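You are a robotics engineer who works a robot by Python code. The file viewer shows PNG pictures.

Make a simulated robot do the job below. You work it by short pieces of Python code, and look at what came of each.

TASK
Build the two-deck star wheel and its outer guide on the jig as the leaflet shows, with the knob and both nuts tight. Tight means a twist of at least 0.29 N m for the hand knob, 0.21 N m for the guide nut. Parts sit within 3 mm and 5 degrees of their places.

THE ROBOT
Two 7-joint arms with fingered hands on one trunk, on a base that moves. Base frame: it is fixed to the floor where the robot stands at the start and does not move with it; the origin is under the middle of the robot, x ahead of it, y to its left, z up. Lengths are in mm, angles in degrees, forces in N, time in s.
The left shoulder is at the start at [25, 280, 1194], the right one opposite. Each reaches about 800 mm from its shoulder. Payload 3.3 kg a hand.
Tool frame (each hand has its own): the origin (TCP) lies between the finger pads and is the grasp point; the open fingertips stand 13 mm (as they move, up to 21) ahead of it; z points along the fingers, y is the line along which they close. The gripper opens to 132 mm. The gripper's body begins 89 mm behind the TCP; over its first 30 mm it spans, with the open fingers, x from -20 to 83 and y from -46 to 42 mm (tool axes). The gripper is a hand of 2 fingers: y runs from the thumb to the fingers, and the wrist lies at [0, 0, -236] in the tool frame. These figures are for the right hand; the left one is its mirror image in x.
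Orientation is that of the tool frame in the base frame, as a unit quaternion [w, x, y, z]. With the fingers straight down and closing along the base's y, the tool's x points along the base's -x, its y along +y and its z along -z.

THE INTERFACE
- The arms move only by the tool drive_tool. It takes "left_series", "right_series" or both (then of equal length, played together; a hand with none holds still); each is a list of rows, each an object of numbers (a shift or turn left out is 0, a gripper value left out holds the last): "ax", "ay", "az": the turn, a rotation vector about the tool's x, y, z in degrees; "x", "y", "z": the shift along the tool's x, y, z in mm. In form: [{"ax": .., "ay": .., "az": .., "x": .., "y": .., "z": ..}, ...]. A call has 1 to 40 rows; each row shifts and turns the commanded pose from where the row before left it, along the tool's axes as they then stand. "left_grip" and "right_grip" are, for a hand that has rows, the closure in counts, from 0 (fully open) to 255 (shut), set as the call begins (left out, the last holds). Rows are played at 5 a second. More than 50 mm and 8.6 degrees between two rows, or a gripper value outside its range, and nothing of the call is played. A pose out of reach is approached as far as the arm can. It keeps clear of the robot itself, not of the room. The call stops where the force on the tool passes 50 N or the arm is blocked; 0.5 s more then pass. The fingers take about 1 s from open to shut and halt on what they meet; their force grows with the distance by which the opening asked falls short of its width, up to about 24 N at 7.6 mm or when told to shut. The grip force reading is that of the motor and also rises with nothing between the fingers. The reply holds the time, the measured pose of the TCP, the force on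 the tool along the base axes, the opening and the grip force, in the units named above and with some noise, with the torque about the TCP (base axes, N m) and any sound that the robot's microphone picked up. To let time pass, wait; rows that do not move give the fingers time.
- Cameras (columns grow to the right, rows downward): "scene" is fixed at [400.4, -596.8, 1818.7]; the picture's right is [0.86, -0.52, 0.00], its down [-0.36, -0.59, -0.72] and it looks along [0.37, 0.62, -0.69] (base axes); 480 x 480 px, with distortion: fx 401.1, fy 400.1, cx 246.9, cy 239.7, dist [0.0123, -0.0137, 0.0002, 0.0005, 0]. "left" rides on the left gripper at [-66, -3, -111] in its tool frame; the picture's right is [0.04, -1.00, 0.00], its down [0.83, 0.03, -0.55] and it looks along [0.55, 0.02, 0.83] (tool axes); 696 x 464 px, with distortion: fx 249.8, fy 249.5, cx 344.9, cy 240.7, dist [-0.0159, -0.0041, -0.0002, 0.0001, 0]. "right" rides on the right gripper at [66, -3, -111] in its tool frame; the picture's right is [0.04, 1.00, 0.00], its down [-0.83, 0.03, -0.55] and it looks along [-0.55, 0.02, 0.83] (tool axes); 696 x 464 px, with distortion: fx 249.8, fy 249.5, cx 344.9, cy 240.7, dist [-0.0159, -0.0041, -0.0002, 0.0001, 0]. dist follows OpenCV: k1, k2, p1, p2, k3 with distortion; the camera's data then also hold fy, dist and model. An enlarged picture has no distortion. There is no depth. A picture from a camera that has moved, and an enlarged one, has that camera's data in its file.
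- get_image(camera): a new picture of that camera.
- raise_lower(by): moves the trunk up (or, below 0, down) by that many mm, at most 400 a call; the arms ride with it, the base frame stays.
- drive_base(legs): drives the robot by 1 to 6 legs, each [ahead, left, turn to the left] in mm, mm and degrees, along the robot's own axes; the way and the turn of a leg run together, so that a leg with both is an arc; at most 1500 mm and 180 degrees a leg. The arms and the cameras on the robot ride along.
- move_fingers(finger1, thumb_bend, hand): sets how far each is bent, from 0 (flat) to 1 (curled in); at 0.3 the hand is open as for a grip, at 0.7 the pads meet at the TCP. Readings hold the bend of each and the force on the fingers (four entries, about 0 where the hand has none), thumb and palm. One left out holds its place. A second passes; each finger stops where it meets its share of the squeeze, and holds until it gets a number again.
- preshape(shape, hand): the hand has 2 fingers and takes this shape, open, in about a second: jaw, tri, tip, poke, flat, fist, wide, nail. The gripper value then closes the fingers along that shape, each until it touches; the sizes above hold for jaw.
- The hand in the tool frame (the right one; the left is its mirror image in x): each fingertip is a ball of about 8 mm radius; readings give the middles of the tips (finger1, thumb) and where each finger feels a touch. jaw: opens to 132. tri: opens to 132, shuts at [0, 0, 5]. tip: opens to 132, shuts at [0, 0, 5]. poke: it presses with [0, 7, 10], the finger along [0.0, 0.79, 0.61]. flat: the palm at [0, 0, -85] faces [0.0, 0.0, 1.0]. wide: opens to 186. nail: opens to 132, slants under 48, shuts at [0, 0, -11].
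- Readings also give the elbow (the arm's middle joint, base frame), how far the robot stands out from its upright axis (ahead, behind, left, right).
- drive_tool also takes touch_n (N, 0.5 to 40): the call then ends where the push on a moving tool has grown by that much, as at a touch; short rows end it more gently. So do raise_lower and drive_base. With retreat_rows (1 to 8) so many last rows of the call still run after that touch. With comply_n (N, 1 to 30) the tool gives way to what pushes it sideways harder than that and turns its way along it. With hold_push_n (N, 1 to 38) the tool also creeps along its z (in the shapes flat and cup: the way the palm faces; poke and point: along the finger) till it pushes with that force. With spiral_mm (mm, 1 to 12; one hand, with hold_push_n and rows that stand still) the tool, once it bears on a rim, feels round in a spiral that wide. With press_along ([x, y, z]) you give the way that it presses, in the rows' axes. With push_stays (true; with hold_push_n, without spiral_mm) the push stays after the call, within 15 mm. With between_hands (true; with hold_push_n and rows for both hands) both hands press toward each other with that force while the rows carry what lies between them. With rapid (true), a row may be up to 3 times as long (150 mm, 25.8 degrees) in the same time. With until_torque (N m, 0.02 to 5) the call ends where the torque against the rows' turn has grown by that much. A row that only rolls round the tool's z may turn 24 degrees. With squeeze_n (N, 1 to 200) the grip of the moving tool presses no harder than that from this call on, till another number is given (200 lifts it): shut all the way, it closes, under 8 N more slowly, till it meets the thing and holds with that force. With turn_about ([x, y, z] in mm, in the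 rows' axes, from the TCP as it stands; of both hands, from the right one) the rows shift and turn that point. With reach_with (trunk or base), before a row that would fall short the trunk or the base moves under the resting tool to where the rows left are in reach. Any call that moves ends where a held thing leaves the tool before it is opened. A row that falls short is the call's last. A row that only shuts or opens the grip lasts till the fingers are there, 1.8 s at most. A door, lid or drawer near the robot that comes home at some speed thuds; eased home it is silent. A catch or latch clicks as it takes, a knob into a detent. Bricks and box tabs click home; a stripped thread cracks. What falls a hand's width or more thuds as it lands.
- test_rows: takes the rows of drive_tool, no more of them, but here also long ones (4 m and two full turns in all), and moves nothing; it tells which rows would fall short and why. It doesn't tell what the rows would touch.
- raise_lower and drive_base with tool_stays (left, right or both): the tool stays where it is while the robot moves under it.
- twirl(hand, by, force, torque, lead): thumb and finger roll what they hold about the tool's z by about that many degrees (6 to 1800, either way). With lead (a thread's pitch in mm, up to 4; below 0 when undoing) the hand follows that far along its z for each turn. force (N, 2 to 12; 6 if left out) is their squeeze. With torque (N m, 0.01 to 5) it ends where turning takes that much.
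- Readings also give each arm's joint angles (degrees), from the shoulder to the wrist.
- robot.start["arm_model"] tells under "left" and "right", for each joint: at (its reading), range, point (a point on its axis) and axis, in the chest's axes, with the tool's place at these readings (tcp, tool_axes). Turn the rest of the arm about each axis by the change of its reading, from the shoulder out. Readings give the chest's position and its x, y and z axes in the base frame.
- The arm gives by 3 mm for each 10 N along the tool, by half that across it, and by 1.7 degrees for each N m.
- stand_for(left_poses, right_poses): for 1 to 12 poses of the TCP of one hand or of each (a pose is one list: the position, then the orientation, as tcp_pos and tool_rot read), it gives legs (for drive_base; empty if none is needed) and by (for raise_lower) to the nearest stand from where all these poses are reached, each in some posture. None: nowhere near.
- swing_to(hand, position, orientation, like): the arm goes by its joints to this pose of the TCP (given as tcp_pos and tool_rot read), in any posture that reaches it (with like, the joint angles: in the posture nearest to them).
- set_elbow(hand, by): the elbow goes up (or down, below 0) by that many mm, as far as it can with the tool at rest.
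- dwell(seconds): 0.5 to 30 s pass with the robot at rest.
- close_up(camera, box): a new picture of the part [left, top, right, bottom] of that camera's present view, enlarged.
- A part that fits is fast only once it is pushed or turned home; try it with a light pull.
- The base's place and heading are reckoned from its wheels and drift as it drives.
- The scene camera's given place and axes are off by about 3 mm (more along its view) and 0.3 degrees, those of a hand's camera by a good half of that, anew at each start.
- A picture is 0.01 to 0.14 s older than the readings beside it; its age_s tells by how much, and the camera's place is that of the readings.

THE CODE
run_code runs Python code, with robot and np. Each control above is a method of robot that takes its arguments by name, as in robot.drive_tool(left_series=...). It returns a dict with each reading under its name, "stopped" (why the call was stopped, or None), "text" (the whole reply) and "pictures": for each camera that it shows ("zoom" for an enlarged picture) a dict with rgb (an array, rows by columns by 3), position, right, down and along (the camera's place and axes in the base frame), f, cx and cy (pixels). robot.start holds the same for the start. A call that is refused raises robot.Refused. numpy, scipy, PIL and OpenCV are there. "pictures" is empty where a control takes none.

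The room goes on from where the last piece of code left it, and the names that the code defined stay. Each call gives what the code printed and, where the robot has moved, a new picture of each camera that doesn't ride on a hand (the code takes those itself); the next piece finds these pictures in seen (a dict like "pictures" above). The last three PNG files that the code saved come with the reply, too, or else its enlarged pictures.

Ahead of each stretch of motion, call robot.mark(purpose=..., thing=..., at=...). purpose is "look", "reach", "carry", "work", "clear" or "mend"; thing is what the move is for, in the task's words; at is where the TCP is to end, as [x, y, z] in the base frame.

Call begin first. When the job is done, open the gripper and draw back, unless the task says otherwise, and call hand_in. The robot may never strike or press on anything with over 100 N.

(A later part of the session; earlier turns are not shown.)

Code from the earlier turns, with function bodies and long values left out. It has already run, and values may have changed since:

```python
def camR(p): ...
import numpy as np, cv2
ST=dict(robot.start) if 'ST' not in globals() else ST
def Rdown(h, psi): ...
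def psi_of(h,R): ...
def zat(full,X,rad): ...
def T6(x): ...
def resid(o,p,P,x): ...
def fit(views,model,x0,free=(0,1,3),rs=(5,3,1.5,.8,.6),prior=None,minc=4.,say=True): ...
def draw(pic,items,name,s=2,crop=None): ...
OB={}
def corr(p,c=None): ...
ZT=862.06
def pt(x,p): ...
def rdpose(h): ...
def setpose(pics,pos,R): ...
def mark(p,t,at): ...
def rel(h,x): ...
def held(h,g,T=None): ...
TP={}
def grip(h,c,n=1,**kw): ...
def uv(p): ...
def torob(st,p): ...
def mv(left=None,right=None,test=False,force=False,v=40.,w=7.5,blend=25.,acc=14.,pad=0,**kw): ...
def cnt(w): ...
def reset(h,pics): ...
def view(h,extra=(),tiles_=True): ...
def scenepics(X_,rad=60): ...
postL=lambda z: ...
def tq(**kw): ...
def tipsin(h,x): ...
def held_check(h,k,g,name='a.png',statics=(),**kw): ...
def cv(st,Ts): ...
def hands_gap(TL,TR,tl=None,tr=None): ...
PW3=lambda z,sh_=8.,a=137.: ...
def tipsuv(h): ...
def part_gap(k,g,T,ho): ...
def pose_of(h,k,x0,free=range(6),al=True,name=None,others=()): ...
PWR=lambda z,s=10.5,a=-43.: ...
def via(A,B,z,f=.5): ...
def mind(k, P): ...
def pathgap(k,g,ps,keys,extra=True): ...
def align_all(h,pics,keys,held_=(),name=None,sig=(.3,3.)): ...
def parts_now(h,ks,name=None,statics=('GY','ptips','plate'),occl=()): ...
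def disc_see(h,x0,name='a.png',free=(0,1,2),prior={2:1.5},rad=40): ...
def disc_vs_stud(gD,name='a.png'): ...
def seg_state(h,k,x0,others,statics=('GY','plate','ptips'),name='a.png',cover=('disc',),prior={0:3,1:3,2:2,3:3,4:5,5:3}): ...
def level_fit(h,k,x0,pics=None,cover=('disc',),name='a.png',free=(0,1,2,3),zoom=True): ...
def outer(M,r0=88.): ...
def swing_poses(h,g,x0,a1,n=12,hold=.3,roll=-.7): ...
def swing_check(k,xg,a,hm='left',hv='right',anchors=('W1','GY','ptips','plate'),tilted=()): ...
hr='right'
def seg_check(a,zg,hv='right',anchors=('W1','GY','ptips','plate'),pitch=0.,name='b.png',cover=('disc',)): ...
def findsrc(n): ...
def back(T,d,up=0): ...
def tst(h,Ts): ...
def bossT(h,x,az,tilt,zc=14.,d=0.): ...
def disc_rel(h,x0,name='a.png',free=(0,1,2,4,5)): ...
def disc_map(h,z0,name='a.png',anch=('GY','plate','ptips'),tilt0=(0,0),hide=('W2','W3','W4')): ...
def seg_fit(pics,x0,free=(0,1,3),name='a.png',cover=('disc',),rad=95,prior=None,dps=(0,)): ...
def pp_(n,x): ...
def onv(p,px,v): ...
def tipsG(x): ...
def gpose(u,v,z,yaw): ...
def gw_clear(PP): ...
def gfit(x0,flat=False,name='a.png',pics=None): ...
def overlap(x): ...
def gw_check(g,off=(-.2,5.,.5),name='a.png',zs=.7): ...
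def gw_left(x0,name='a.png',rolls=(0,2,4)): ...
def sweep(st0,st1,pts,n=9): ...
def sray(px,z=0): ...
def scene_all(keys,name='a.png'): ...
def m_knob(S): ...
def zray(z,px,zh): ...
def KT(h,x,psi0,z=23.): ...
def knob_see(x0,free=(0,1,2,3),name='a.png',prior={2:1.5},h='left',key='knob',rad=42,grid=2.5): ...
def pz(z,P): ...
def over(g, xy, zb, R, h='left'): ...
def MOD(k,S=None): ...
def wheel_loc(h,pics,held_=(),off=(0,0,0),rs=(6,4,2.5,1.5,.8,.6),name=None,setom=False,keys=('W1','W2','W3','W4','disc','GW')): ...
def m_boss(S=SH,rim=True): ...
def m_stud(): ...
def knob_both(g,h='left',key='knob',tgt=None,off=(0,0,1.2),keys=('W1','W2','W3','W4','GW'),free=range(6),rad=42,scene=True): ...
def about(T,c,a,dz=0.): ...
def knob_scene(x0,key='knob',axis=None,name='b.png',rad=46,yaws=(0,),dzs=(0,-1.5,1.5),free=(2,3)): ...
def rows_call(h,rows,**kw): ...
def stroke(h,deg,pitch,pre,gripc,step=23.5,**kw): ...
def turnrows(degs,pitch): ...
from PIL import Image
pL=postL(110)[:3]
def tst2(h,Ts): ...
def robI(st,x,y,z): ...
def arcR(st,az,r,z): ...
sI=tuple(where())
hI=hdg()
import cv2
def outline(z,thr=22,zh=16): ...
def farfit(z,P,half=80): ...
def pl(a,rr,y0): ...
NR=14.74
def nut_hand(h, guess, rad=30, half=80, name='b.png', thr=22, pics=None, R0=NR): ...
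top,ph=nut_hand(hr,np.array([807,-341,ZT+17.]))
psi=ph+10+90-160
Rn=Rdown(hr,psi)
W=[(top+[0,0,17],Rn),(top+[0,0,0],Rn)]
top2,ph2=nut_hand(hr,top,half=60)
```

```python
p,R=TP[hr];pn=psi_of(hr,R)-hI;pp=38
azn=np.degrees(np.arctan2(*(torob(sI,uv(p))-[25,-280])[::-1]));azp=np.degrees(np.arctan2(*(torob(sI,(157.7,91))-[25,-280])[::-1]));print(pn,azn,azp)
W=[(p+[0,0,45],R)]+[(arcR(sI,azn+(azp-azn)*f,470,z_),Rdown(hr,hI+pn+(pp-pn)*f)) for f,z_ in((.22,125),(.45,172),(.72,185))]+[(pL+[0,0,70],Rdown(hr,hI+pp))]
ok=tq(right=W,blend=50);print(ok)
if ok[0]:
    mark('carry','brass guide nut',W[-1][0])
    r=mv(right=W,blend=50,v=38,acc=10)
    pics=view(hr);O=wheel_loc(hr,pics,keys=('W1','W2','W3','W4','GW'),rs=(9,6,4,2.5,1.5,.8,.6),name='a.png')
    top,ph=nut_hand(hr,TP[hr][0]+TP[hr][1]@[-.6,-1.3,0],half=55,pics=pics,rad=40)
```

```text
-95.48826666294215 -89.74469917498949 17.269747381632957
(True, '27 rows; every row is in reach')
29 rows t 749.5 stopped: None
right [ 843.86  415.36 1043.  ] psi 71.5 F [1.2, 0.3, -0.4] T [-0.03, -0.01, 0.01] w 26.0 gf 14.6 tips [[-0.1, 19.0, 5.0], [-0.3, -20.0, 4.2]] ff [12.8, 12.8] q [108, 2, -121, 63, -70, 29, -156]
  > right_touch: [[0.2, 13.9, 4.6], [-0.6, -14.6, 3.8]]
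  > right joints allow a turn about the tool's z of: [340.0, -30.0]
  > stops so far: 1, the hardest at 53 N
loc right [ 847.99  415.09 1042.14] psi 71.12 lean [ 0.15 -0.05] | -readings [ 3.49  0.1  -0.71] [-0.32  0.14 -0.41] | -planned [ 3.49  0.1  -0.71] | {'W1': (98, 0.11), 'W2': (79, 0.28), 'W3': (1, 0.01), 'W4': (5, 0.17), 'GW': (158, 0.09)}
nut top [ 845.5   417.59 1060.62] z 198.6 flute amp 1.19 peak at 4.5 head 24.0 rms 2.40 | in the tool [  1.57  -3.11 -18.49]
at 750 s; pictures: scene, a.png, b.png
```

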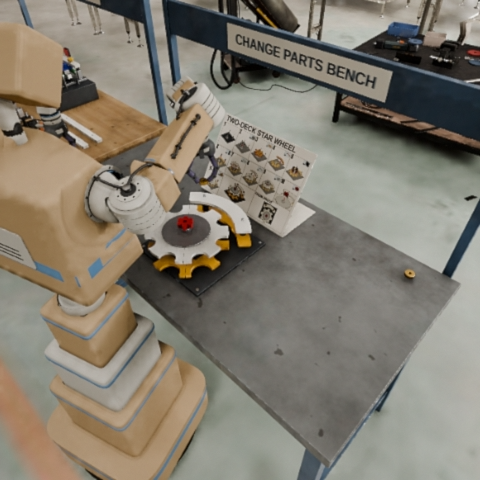

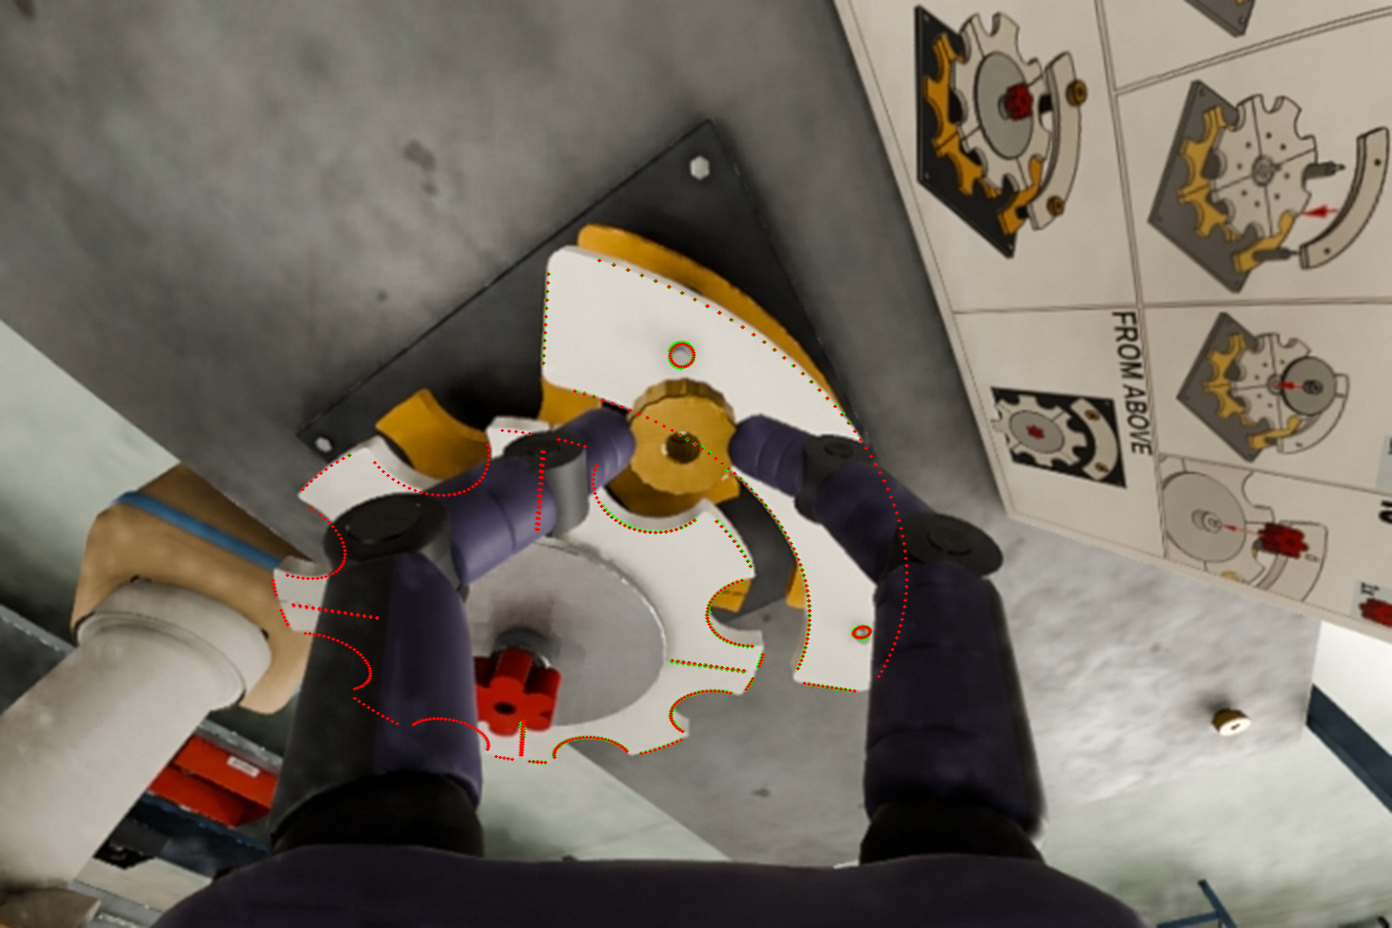

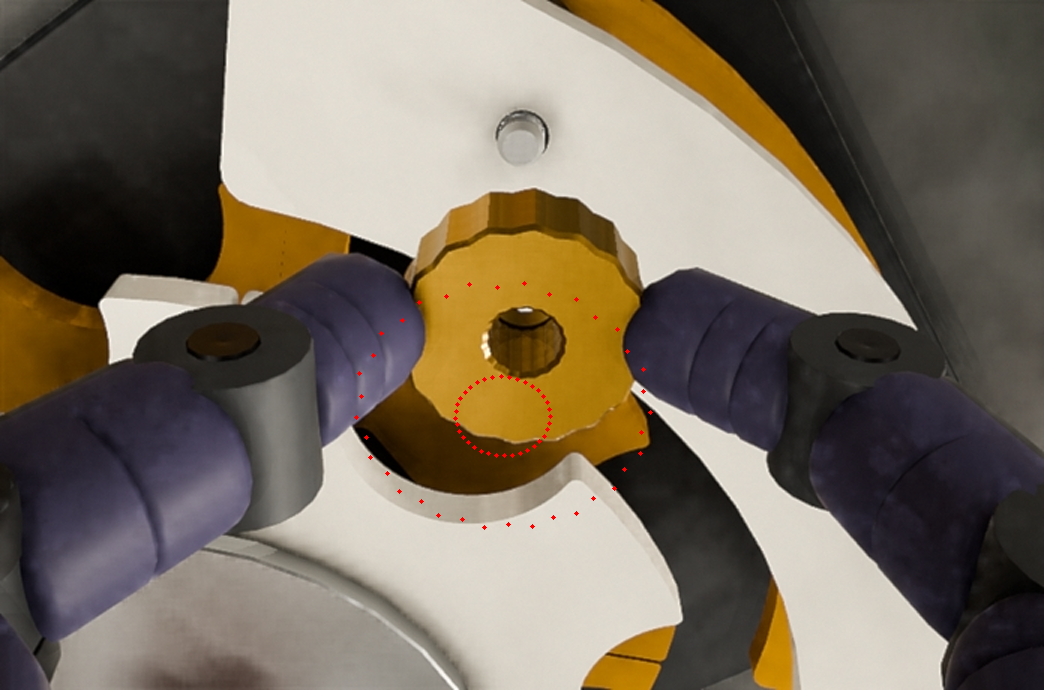

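```python
NH=16.
def nutM(H=None,low=True):
    H=H or NH;t=np.radians(np.arange(36)*10.);r_=np.where(np.arange(36)%2,14.4,15);V=np.c_[r_*np.cos(t),r_*np.sin(t)];P=[];N=[]
    for i in range(36):
        a,b=V[i],V[(i+1)%36];d=(b-a)/np.linalg.norm(b-a)
        for f in(.3,.7):P.append(np.r_[a+(b-a)*f,H-.5]);N.append([d[1],-d[0],0])
    return np.array(P),np.array(N),np.zeros(len(P))
print(np.unique(MOD('N1')[2]))
zz=zat(pics[0],pt(OB['N2'],[0,0,8]),30);setpose([zz],pics[0]['position'],camR(pics[0]))
im1=cv2.resize(zz['rgb'],None,fx=1.5,fy=1.5,interpolation=cv2.INTER_CUBIC);Image.fromarray(im1).save('a.png')
zh_=zat(pics[0],TP[hr][0]+TP[hr][1]@[0,-1,3],19);setpose([zh_],pics[0]['position'],camR(pics[0]))
Image.fromarray(cv2.resize(zh_['rgb'],None,fx=2,fy=2,interpolation=cv2.INTER_CUBIC)).save('b.png')
cam=corr(zz)['position'];d=OB['N2'][:3]-cam;print(d,np.degrees(np.arctan2(-d[2],np.hypot(*d[:2]))))
for h_ in(0,5,10,15):print(h_,(pz(zz,OB['N2'][:3]+[0,0,h_])[0]*1.5).round(1))
```

```text
[0 2]
[ 399.29 -626.52 -290.44] 21.352227821611603
0 [[439.5 263.7]]
5 [[485.2 311.1]]
10 [[531.5 359.2]]
15 [[578.7 408.2]]
at 750 s; pictures: a.png, b.png
```

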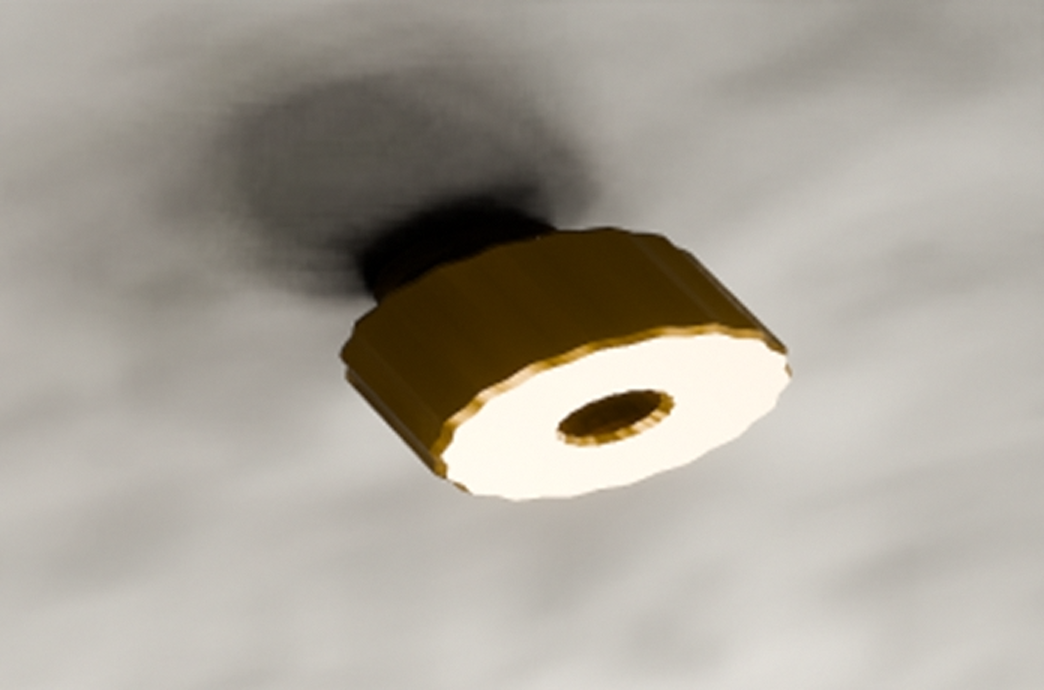

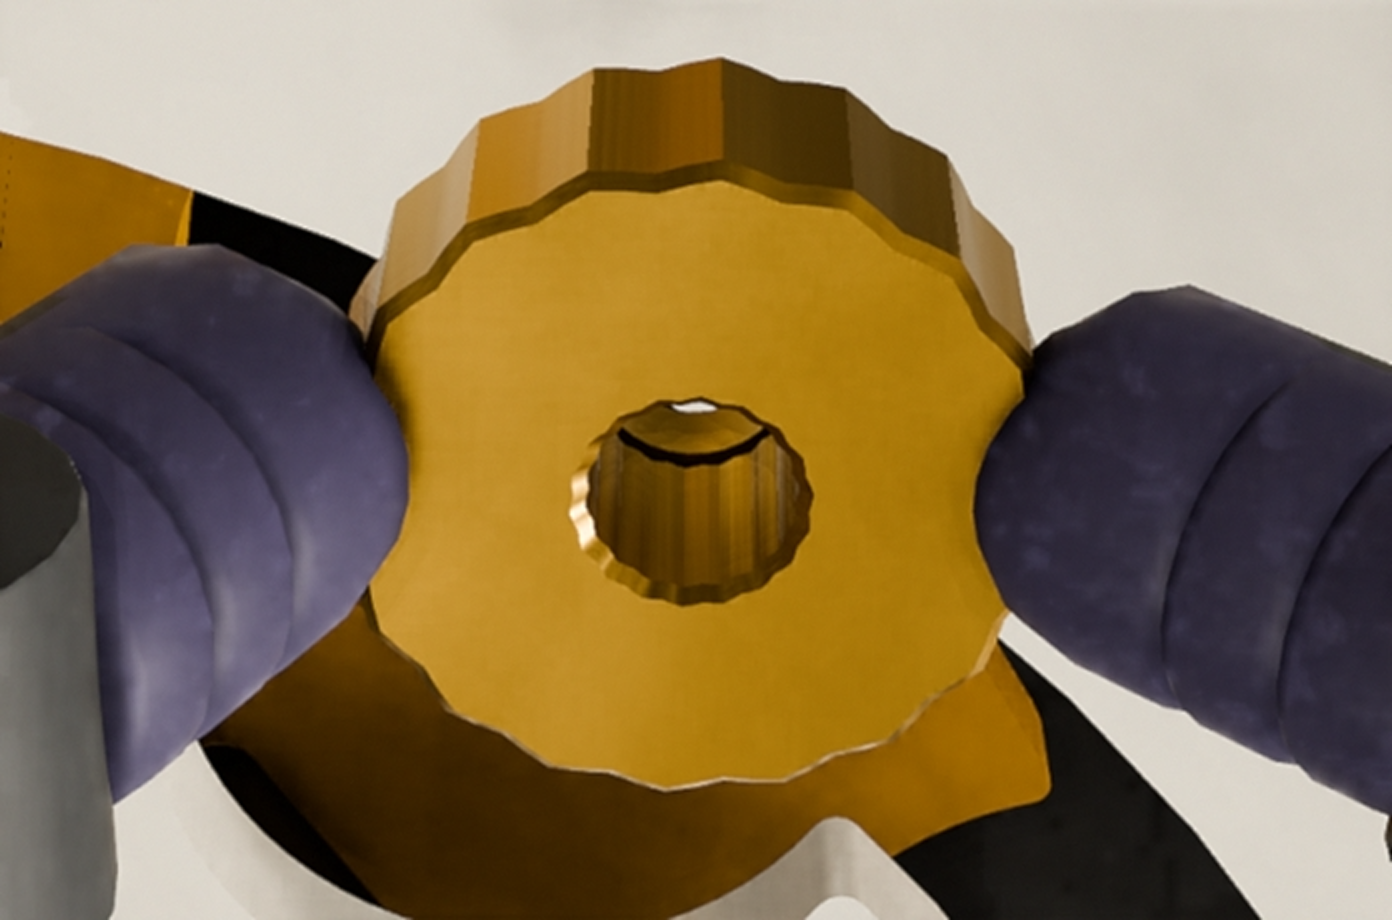

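```python
NH=16.5
def nutMv(x,cam,th=10.,h=None):
    P,N,pol=nutM();R_,t_=T6(x);c=R_.T@(cam-t_);f=(N[:,:2]@c[:2])/np.linalg.norm(c[:2])
    L=P[f>.35].copy();L[:,2]=NH-th;P2=np.r_[P,L];N2=np.r_[N,N[f>.35]]
    if h:
        Q=np.array([R_.T@(TP[h][0]+TP[h][1]@np.array(t)-t_) for t in ST[h+'_fingertips']])
        k=np.all([np.linalg.norm(P2[:,:2]-q[:2],axis=1)>10.5 for q in Q],0);P2,N2=P2[k],N2[k]
    return P2,N2,np.zeros(len(P2),int)
def nut_fit(h,pics,x0,free=range(6),rad=22,name='b.png',yaws=(0,5,10,15),rs=(1.5,.8,.5,.3),prior=None,grid=((0,0),)):
    z=zat(pics[0],pt(x0,[0,0,NH-3]),rad);setpose([z],pics[0]['position'],camR(pics[0]));cam=corr(z)['position'];best=None
    for d in grid:
      for dy in yaws:
        x=x0+[d[0],d[1],0,dy,0,0];M=nutMv(x,cam,h=h);x,O=fit([z],M,x,free=free,rs=rs,minc=2.,prior=prior,say=False);e=np.abs(resid(O[0],corr(z),M[0],x));n=(e<.06).sum()
        if best is None or n>best[0]:best=(n,x,O[0],M,np.median(e))
    n,x,O,M,me=best;R_,t_=T6(x);T=TP[h]
    print('nut',x.round(2),'inl %d/%d med %.3f'%(n,len(M[0]),me),'| in the tool: base',(T[1].T@(t_-T[0])).round(2),'top',(T[1].T@(pt(x,[0,0,NH])-T[0])).round(2),'axis',(T[1].T@R_[:,2]*57.3).round(1))
    if name:draw(z,[(M,x,O)],name,s=2)
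    return x
x0=np.r_[TP[hr][0]+TP[hr][1]@[-.3,-.8,NH],psi_of(hr,TP[hr][1]),0,0]
xn=nut_fit(hr,pics,x0)
def post_hand(h,pics,xp,name='a.png',rad=12):
    z=zat(pics[0],xp,rad);setpose([z],pics[0]['position'],camR(pics[0]));t=np.radians(np.arange(0,360,10));im=cv2.resize(z['rgb'],None,fx=2,fy=2,interpolation=cv2.INTER_CUBIC)
    for r_,zz_,col in((2.95,0,(255,0,0)),(4,-1.05,(0,160,0)),(4,-7,(0,0,255))):
        for q in pz(z,xp+np.c_[r_*np.cos(t),r_*np.sin(t),0*t+zz_])[0]:cv2.circle(im,tuple(int(round(v)) for v in(q+.5)*2-.5),2,col,-1)
    Image.fromarray(im).save(name);return z
zp=post_hand(hr,pics,postL(117)[:3]);print(postL(117),TP[hr][0])
```

```text
nut [ 846.97  415.96 1026.09   88.5    -1.79   -0.13] inl 65/69 med 0.012 | in the tool: base [ 0.5  -1.29 16.04] top [-0.   -1.12 -0.45] axis [ -1.7   0.6 -57.3]
[845.96 415.57 979.06   0.     0.     0.  ] [ 847.99  415.09 1042.14]
at 750 s; pictures: b.png, a.png
```

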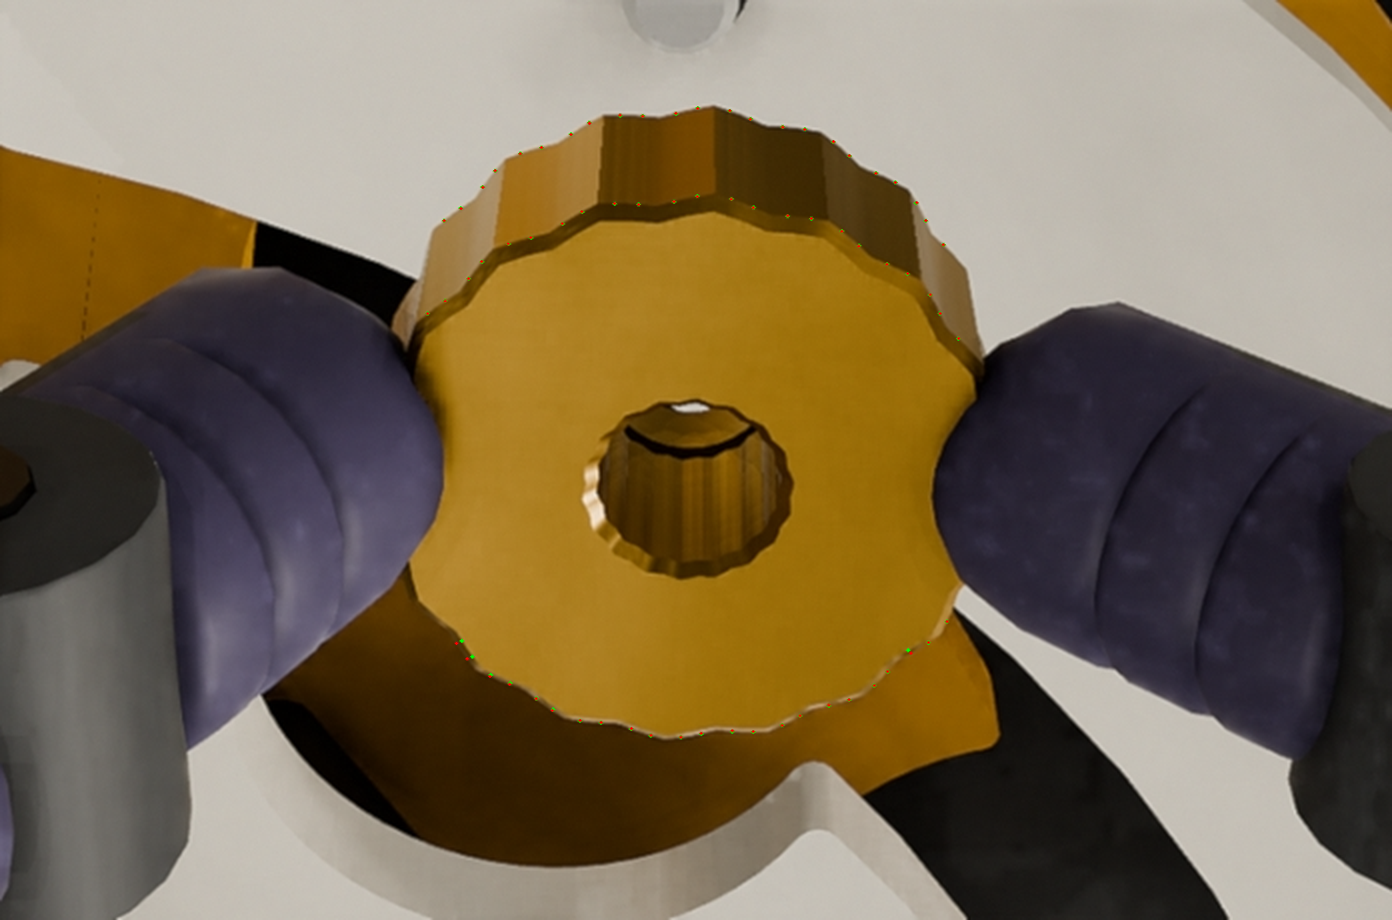

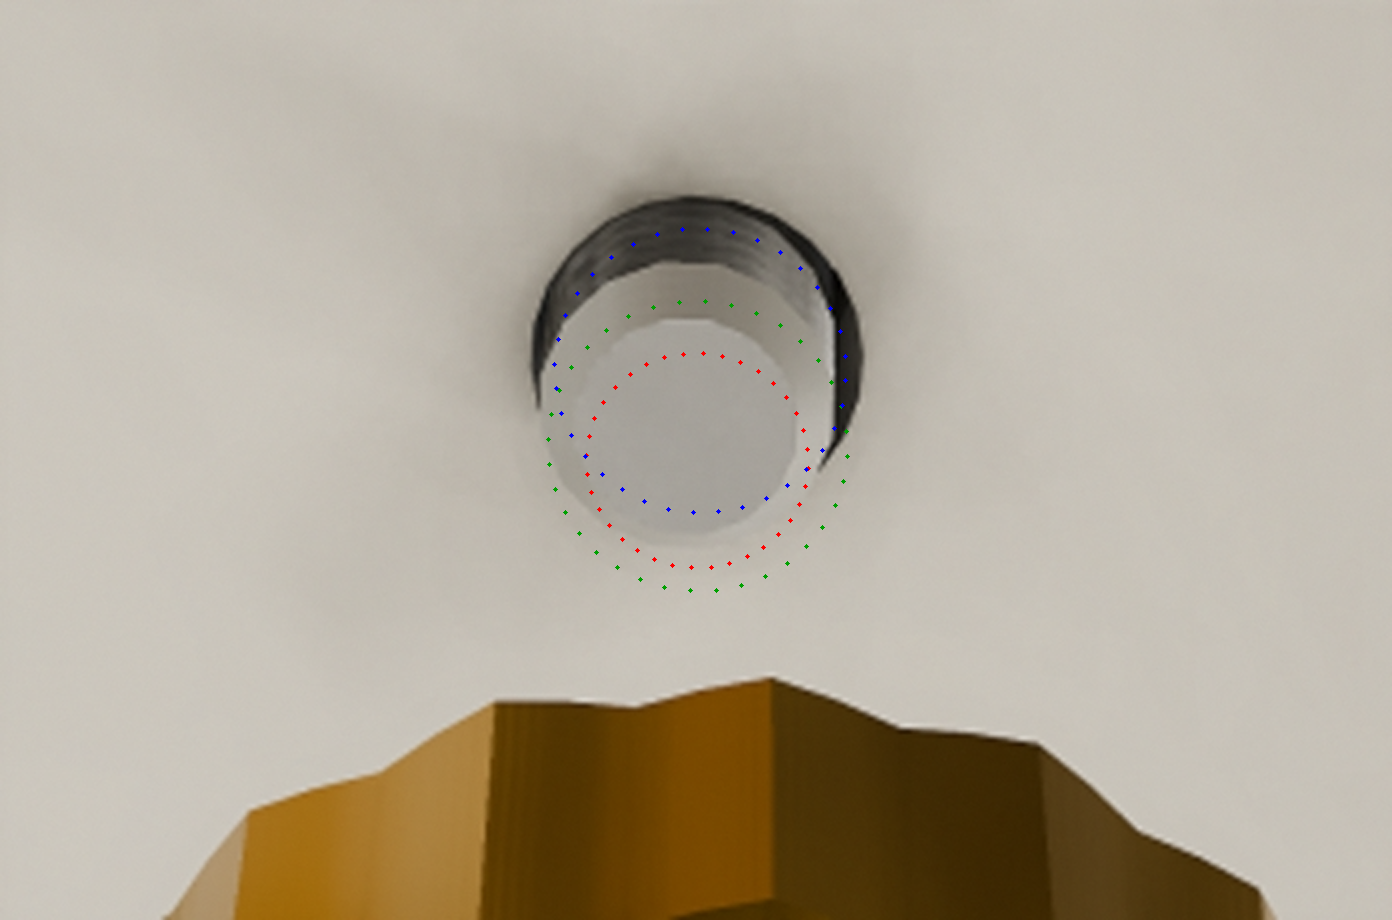

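```python
PL=zray(zp,((686+.5)/2-.5,(426+.5)/2-.5),117);print(PL,uv(PL))
xn_=xn.copy();g=rel(hr,xn_)
# the tilt is within what one picture can tell; keep the tool upright and aim with the base's middle
Rt=Rdown(hr,psi_of(hr,TP[hr][1]));gb=np.array([.3,-1.25,16.04])
T=(np.r_[PL[:2],ZT+120.5]-Rt@gb,Rt)
mark('carry','brass guide nut',T[0])
r=mv(right=[T],v=14,acc=6,right_grip=cnt(18))
def nut_over(h,xn0,post,keys=('W1','W2','GW'),scene=True):
    pics=view(h);wheel_loc(h,pics,keys=keys,rs=(5,3,2,1.2,.8,.6),off=OFF);x=nut_fit(h,pics,held(h,xn0),yaws=(0,),name='b.png')
    print('off the post, in the tool',(TP[h][1].T@(x[:3]-post)).round(2),'base z %.1f'%(x[2]-ZT))
    if scene:
        sp=scenepics([pt(x,[0,0,5])],32);M=nutMv(x,corr(sp[0])['position']);t=np.radians(np.arange(0,360,20));draw(sp[0],[(M,x),((np.c_[2.95*np.cos(t),2.95*np.sin(t),0*t],)*3,np.r_[post,0,0,0])],'a.png',s=2)
    return x,pics
OFF=(3.5,.1,-.7)
xn,pics=nut_over(hr,g,PL)
```

```text
[845.97 416.58 979.06] [157.82  91.84]
6 rows t 751.3 stopped: None
right [844.38 416.75 999.  ] psi 71.5 F [0.0, 0.5, -1.3] T [0.0, -0.02, 0.01] w 25.6 gf 22.8 tips [[-0.1, 19.0, 5.0], [-0.3, -20.0, 4.2]] ff [20.9, 20.9] q [103, 1, -123, 62, -66, 26, -155]
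  > right_touch: [[0.8, 14.5, 5.5], [-0.3, -15.2, 3.9]]
  > right joints allow a turn about the tool's z of: [340.0, -30.0]
  > stops so far: 1, the hardest at 53 N
loc right [846.48 416.17 999.34] psi 71.15 lean [ 0.07 -0.23] | -readings [ 2.21  0.06 -0.  ] [-0.28  0.13 -0.53] | -planned [ 2.21  0.06 -0.  ] | {'W1': (82, 0.08), 'W2': (86, 0.31), 'GW': (93, 0.1)}
nut [845.3  418.08 984.38  87.62  -5.37   1.33] inl 27/70 med 0.075 | in the tool: base [ 1.49 -1.77 14.94] top [ 0.06 -0.92 -1.47] axis [ -5.    2.9 -57. ]
off the post, in the tool [ 1.19 -1.1  -5.33] base z 122.3
at 751 s; pictures: scene, b.png, a.png
```

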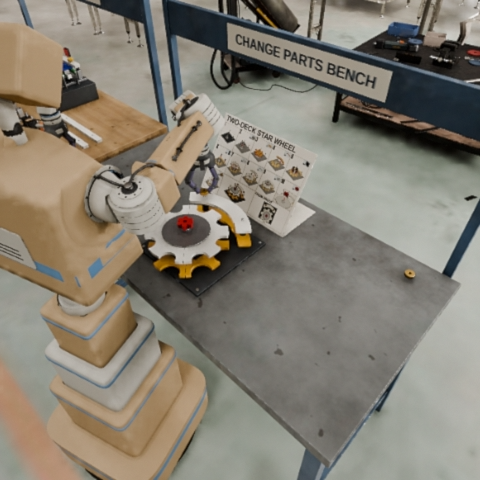

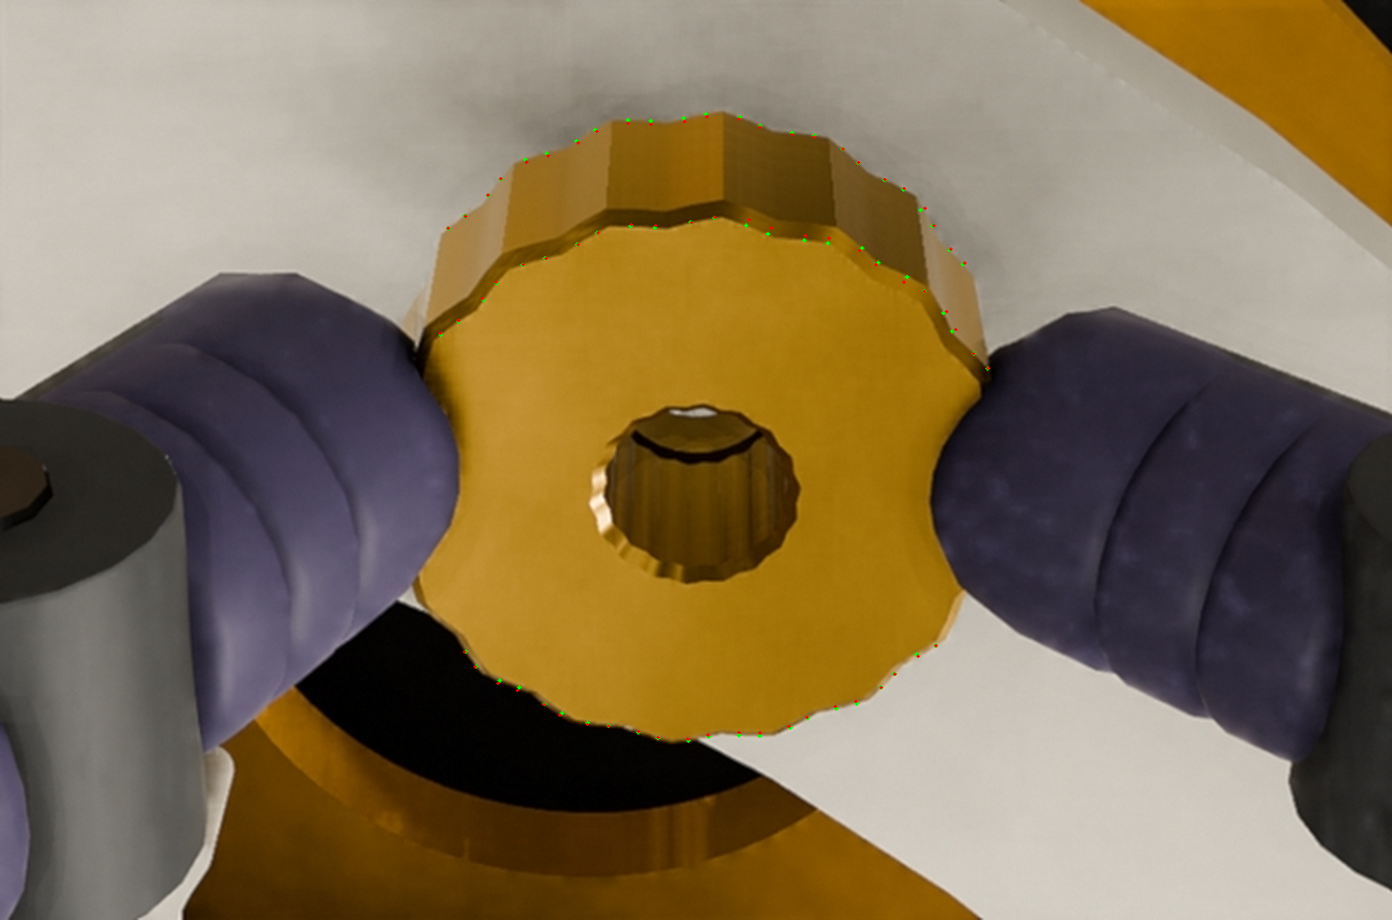

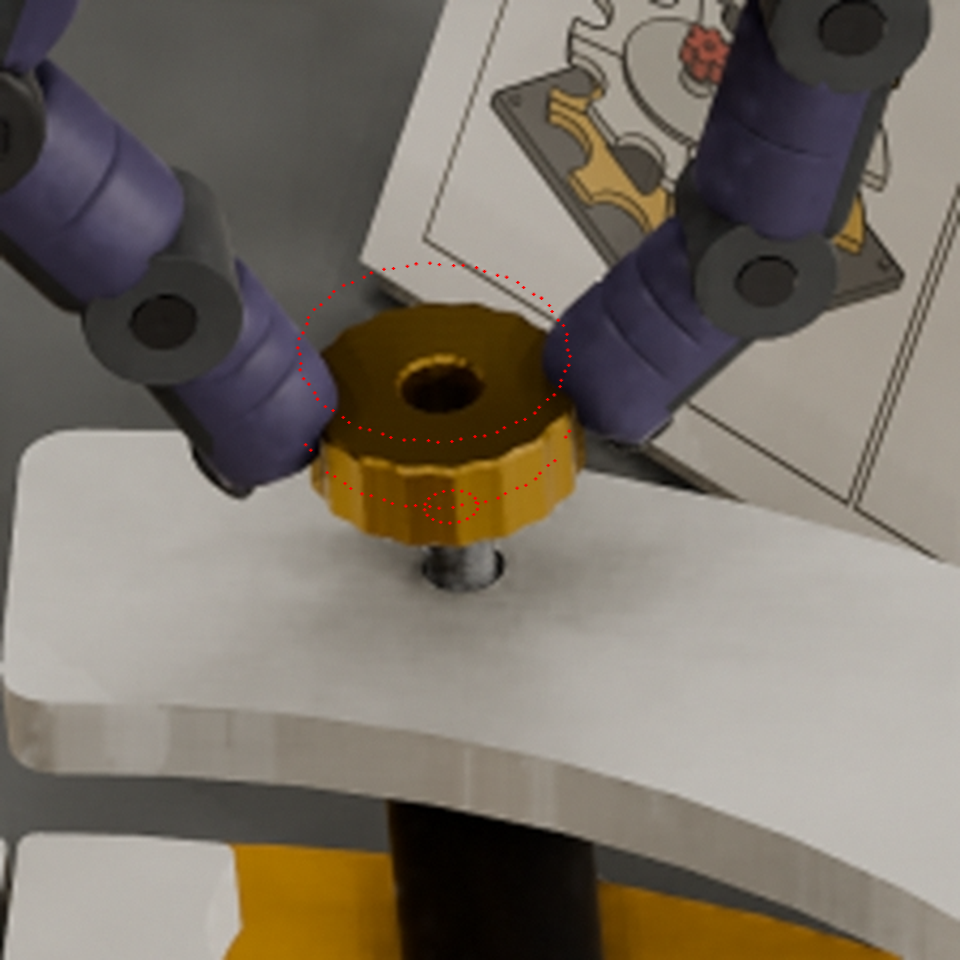

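```python
xn=nut_fit(hr,pics,held(hr,g),yaws=(0,),rs=(.3,.25,.2),name=None)
print('off the post, in the tool',(TP[hr][1].T@(xn[:3]-PL)).round(2),'base z %.1f'%(xn[2]-ZT))
sp=scenepics([pt(xn,[0,0,3])],30);cam=corr(sp[0])['position']
def ring(r,z=0,n=36,a0=0,a1=360):
    t=np.radians(np.linspace(a0,a1,n,endpoint=False));return np.c_[r*np.cos(t),r*np.sin(t),0*t+z],np.c_[np.cos(t),np.sin(t),0*t],np.zeros(n,int)
M=nutMv(xn,cam,h=hr);best=None
for dz in(0,-1,-2,-3):
    x,O=fit(sp,M,xn+[0,0,dz,0,0,0],free=(0,1),rs=(1.5,1,.6),minc=2.,say=False);n=(np.abs(resid(O[0],corr(sp[0]),M[0],x))<.25).sum();print(dz,n,(TP[hr][1].T@(x[:3]-xn[:3])).round(2))
    if best is None or n>best[0]:best=(n,x,O[0])
aC=np.degrees(np.arctan2(*(cam-PL)[1::-1]));Mh=ring(4.5,0,24,aC-100,aC+100)
xh,Oh=fit(sp,Mh,np.r_[PL[:2],ZT+110,0,0,0],free=(0,1),rs=(2,1.2,.7),minc=2.)
print('hole in the scene - PL',(TP[hr][1].T@(xh[:3]-np.r_[PL[:2],ZT+110])).round(2))
draw(sp[0],[(M,best[1],best[2]),(Mh,xh,Oh[0]),(MOD('GW'),OB['GW'])],'a.png',s=2)
draw(pics[0],[(MOD(k),OB[k]) for k in('W1','W2','GW')],'b.png')
```

```text
nut [845.36 417.07 983.49  88.15  -1.73   0.04] inl 67/70 med 0.015 | in the tool: base [ 0.55 -1.39 15.85] top [ 0.02 -1.19 -0.64] axis [ -1.8   0.7 -57.3]
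off the post, in the tool [ 0.26 -0.72 -4.43] base z 121.4
0 29 [ 0.24 -0.53 -0.  ]
-1 39 [-0.69  0.02  1.  ]
-2 32 [-2.29  0.35  2.01]
-3 33 [-0.89  0.43  3.  ]
fit [845.83 414.49 972.06   0.     0.     0.  ] n 24/24 inl 24 med 0.065
hole in the scene - PL [-2.02  0.54  0.01]
at 751 s; pictures: a.png, b.png
```

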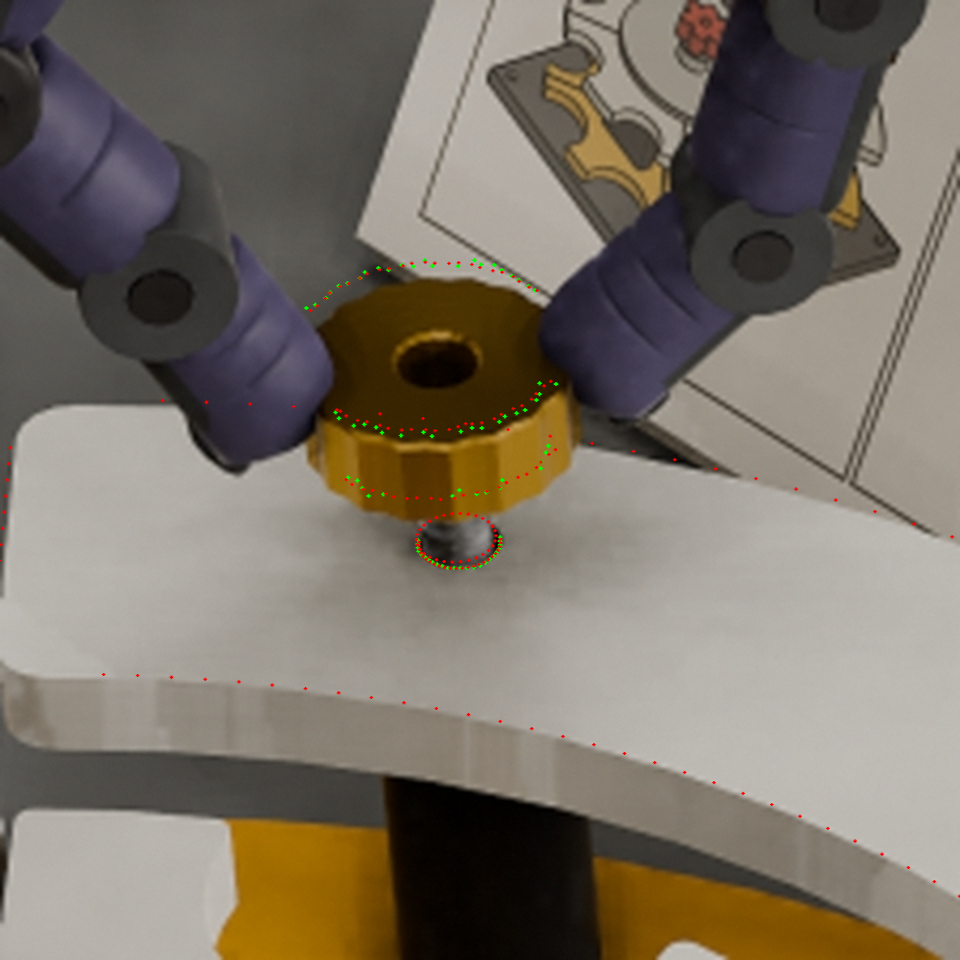

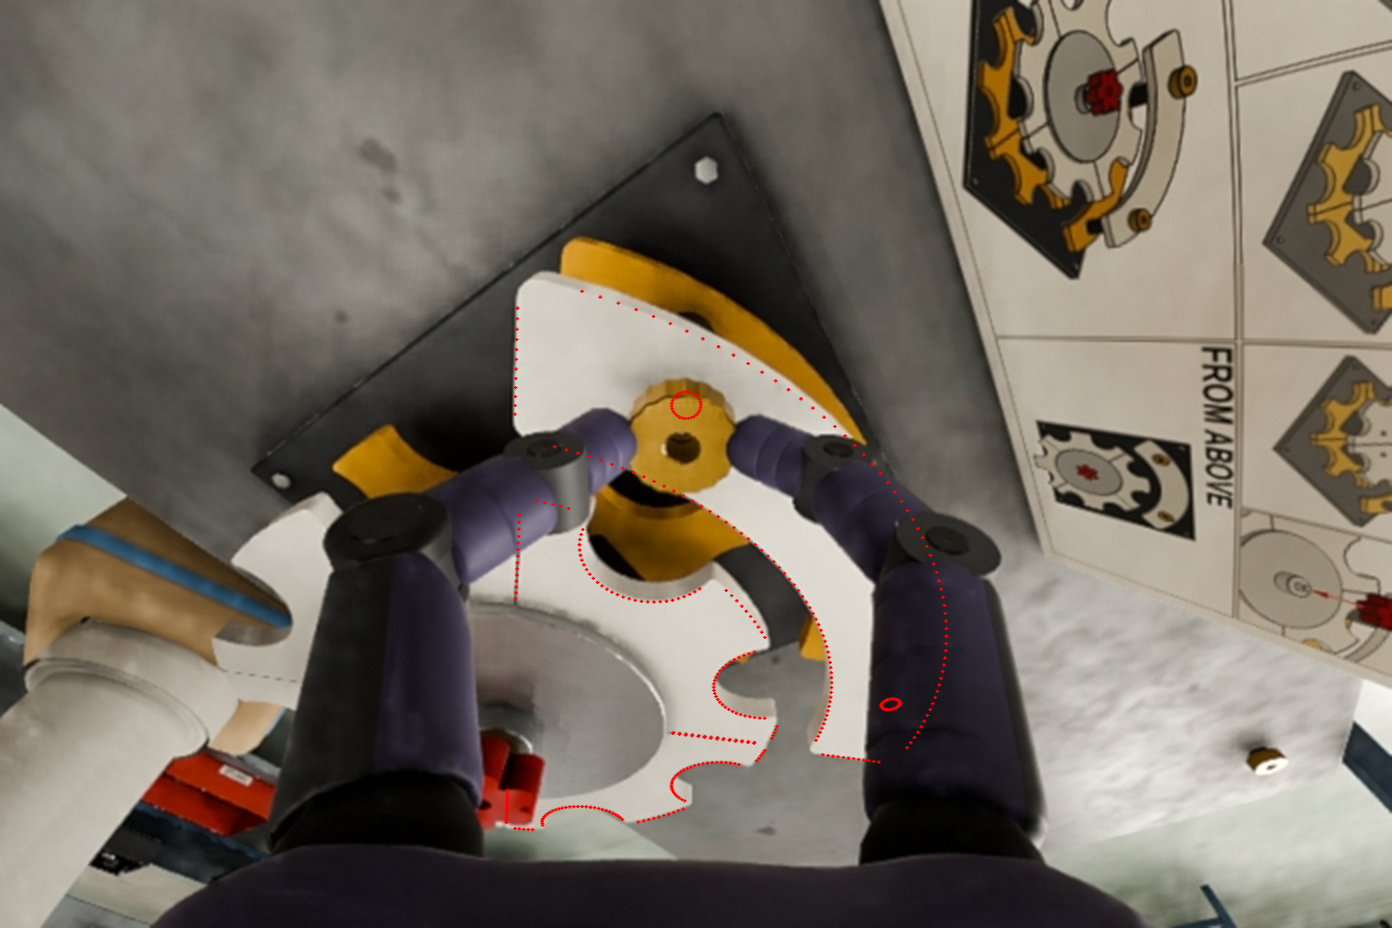

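```python
g=rel(hr,xn);z0=rdpose(hr)[0].copy()
mark('carry','brass guide nut',TP[hr][0]-[0,0,6])
r=rows_call(hr,[dict(y=.8,z=1.)]+[dict(z=1.2)]*7,touch_n=3.)
print('sank',(z0-rdpose(hr)[0]).round(2))
OFF=(2.2,.06,0)
def nut_over(h,g,post,keys=('W1','W2','GW'),scene=True):
    pics=view(h);wheel_loc(h,pics,keys=keys,rs=(5,3,2,1.2,.8,.6),off=OFF);x=nut_fit(h,pics,held(h,g),yaws=(0,),rs=(.4,.3,.2),name='b.png')
    print('off the post, in the tool',(TP[h][1].T@(x[:3]-post)).round(2),'base z %.1f'%(x[2]-ZT))
    if scene:
        sp=scenepics([pt(x,[0,0,5])],32);M=nutMv(x,corr(sp[0])['position']);draw(sp[0],[(M,x)],'a.png',s=2)
    return x,pics
xn,pics=nut_over(hr,g,PL)
```

```text
t 752.9 stopped: stopped in row 6 (right hand): the force on the tool changed by as much as was asked; the commanded pose now lies on the row's line, as far along as the tool got
right [844.99 416.94 995.6 ] psi 71.5 F [0.6, 1.0, -0.6] T [-0.03, -0.02, -0.03] w 25.7 gf 23.7 tips [[-0.1, 19.0, 5.0], [-0.3, -20.0, 4.2]] ff [22.2, 21.6] q [103, 1, -123, 62, -66, 26, -155]
  > right_touch: [[-0.6, 14.3, 5.1], [0.3, -14.4, 3.7]]
  > right joints allow a turn about the tool's z of: [340.0, -30.0]
  > stops so far: 1, the hardest at 53 N
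  > stopped in row 6 (right hand): the force on the tool changed by as much as was asked; the commanded pose now lies on the row's line, as far along as the tool got
sank [-0.6  -0.19  3.4 ]
loc right [846.9  415.86 996.11] psi 71.18 lean [ 0.03 -0.18] | -readings [ 2.74 -0.7  -0.19] [-0.11  0.24 -0.35] | -planned [ 2.74 -0.7  -0.19] | {'W1': (80, 0.12), 'W2': (85, 0.25), 'GW': (96, 0.08)}
nut [846.38 418.57 981.54  87.5   -5.34  -0.65] inl 46/70 med 0.033 | in the tool: base [ 2.44 -1.38 14.57] top [ 0.86 -1.1  -1.86] axis [ -5.5   1.  -57. ]
off the post, in the tool [ 2.01 -0.25 -2.48] base z 119.5
at 753 s; pictures: scene, b.png, a.png
```

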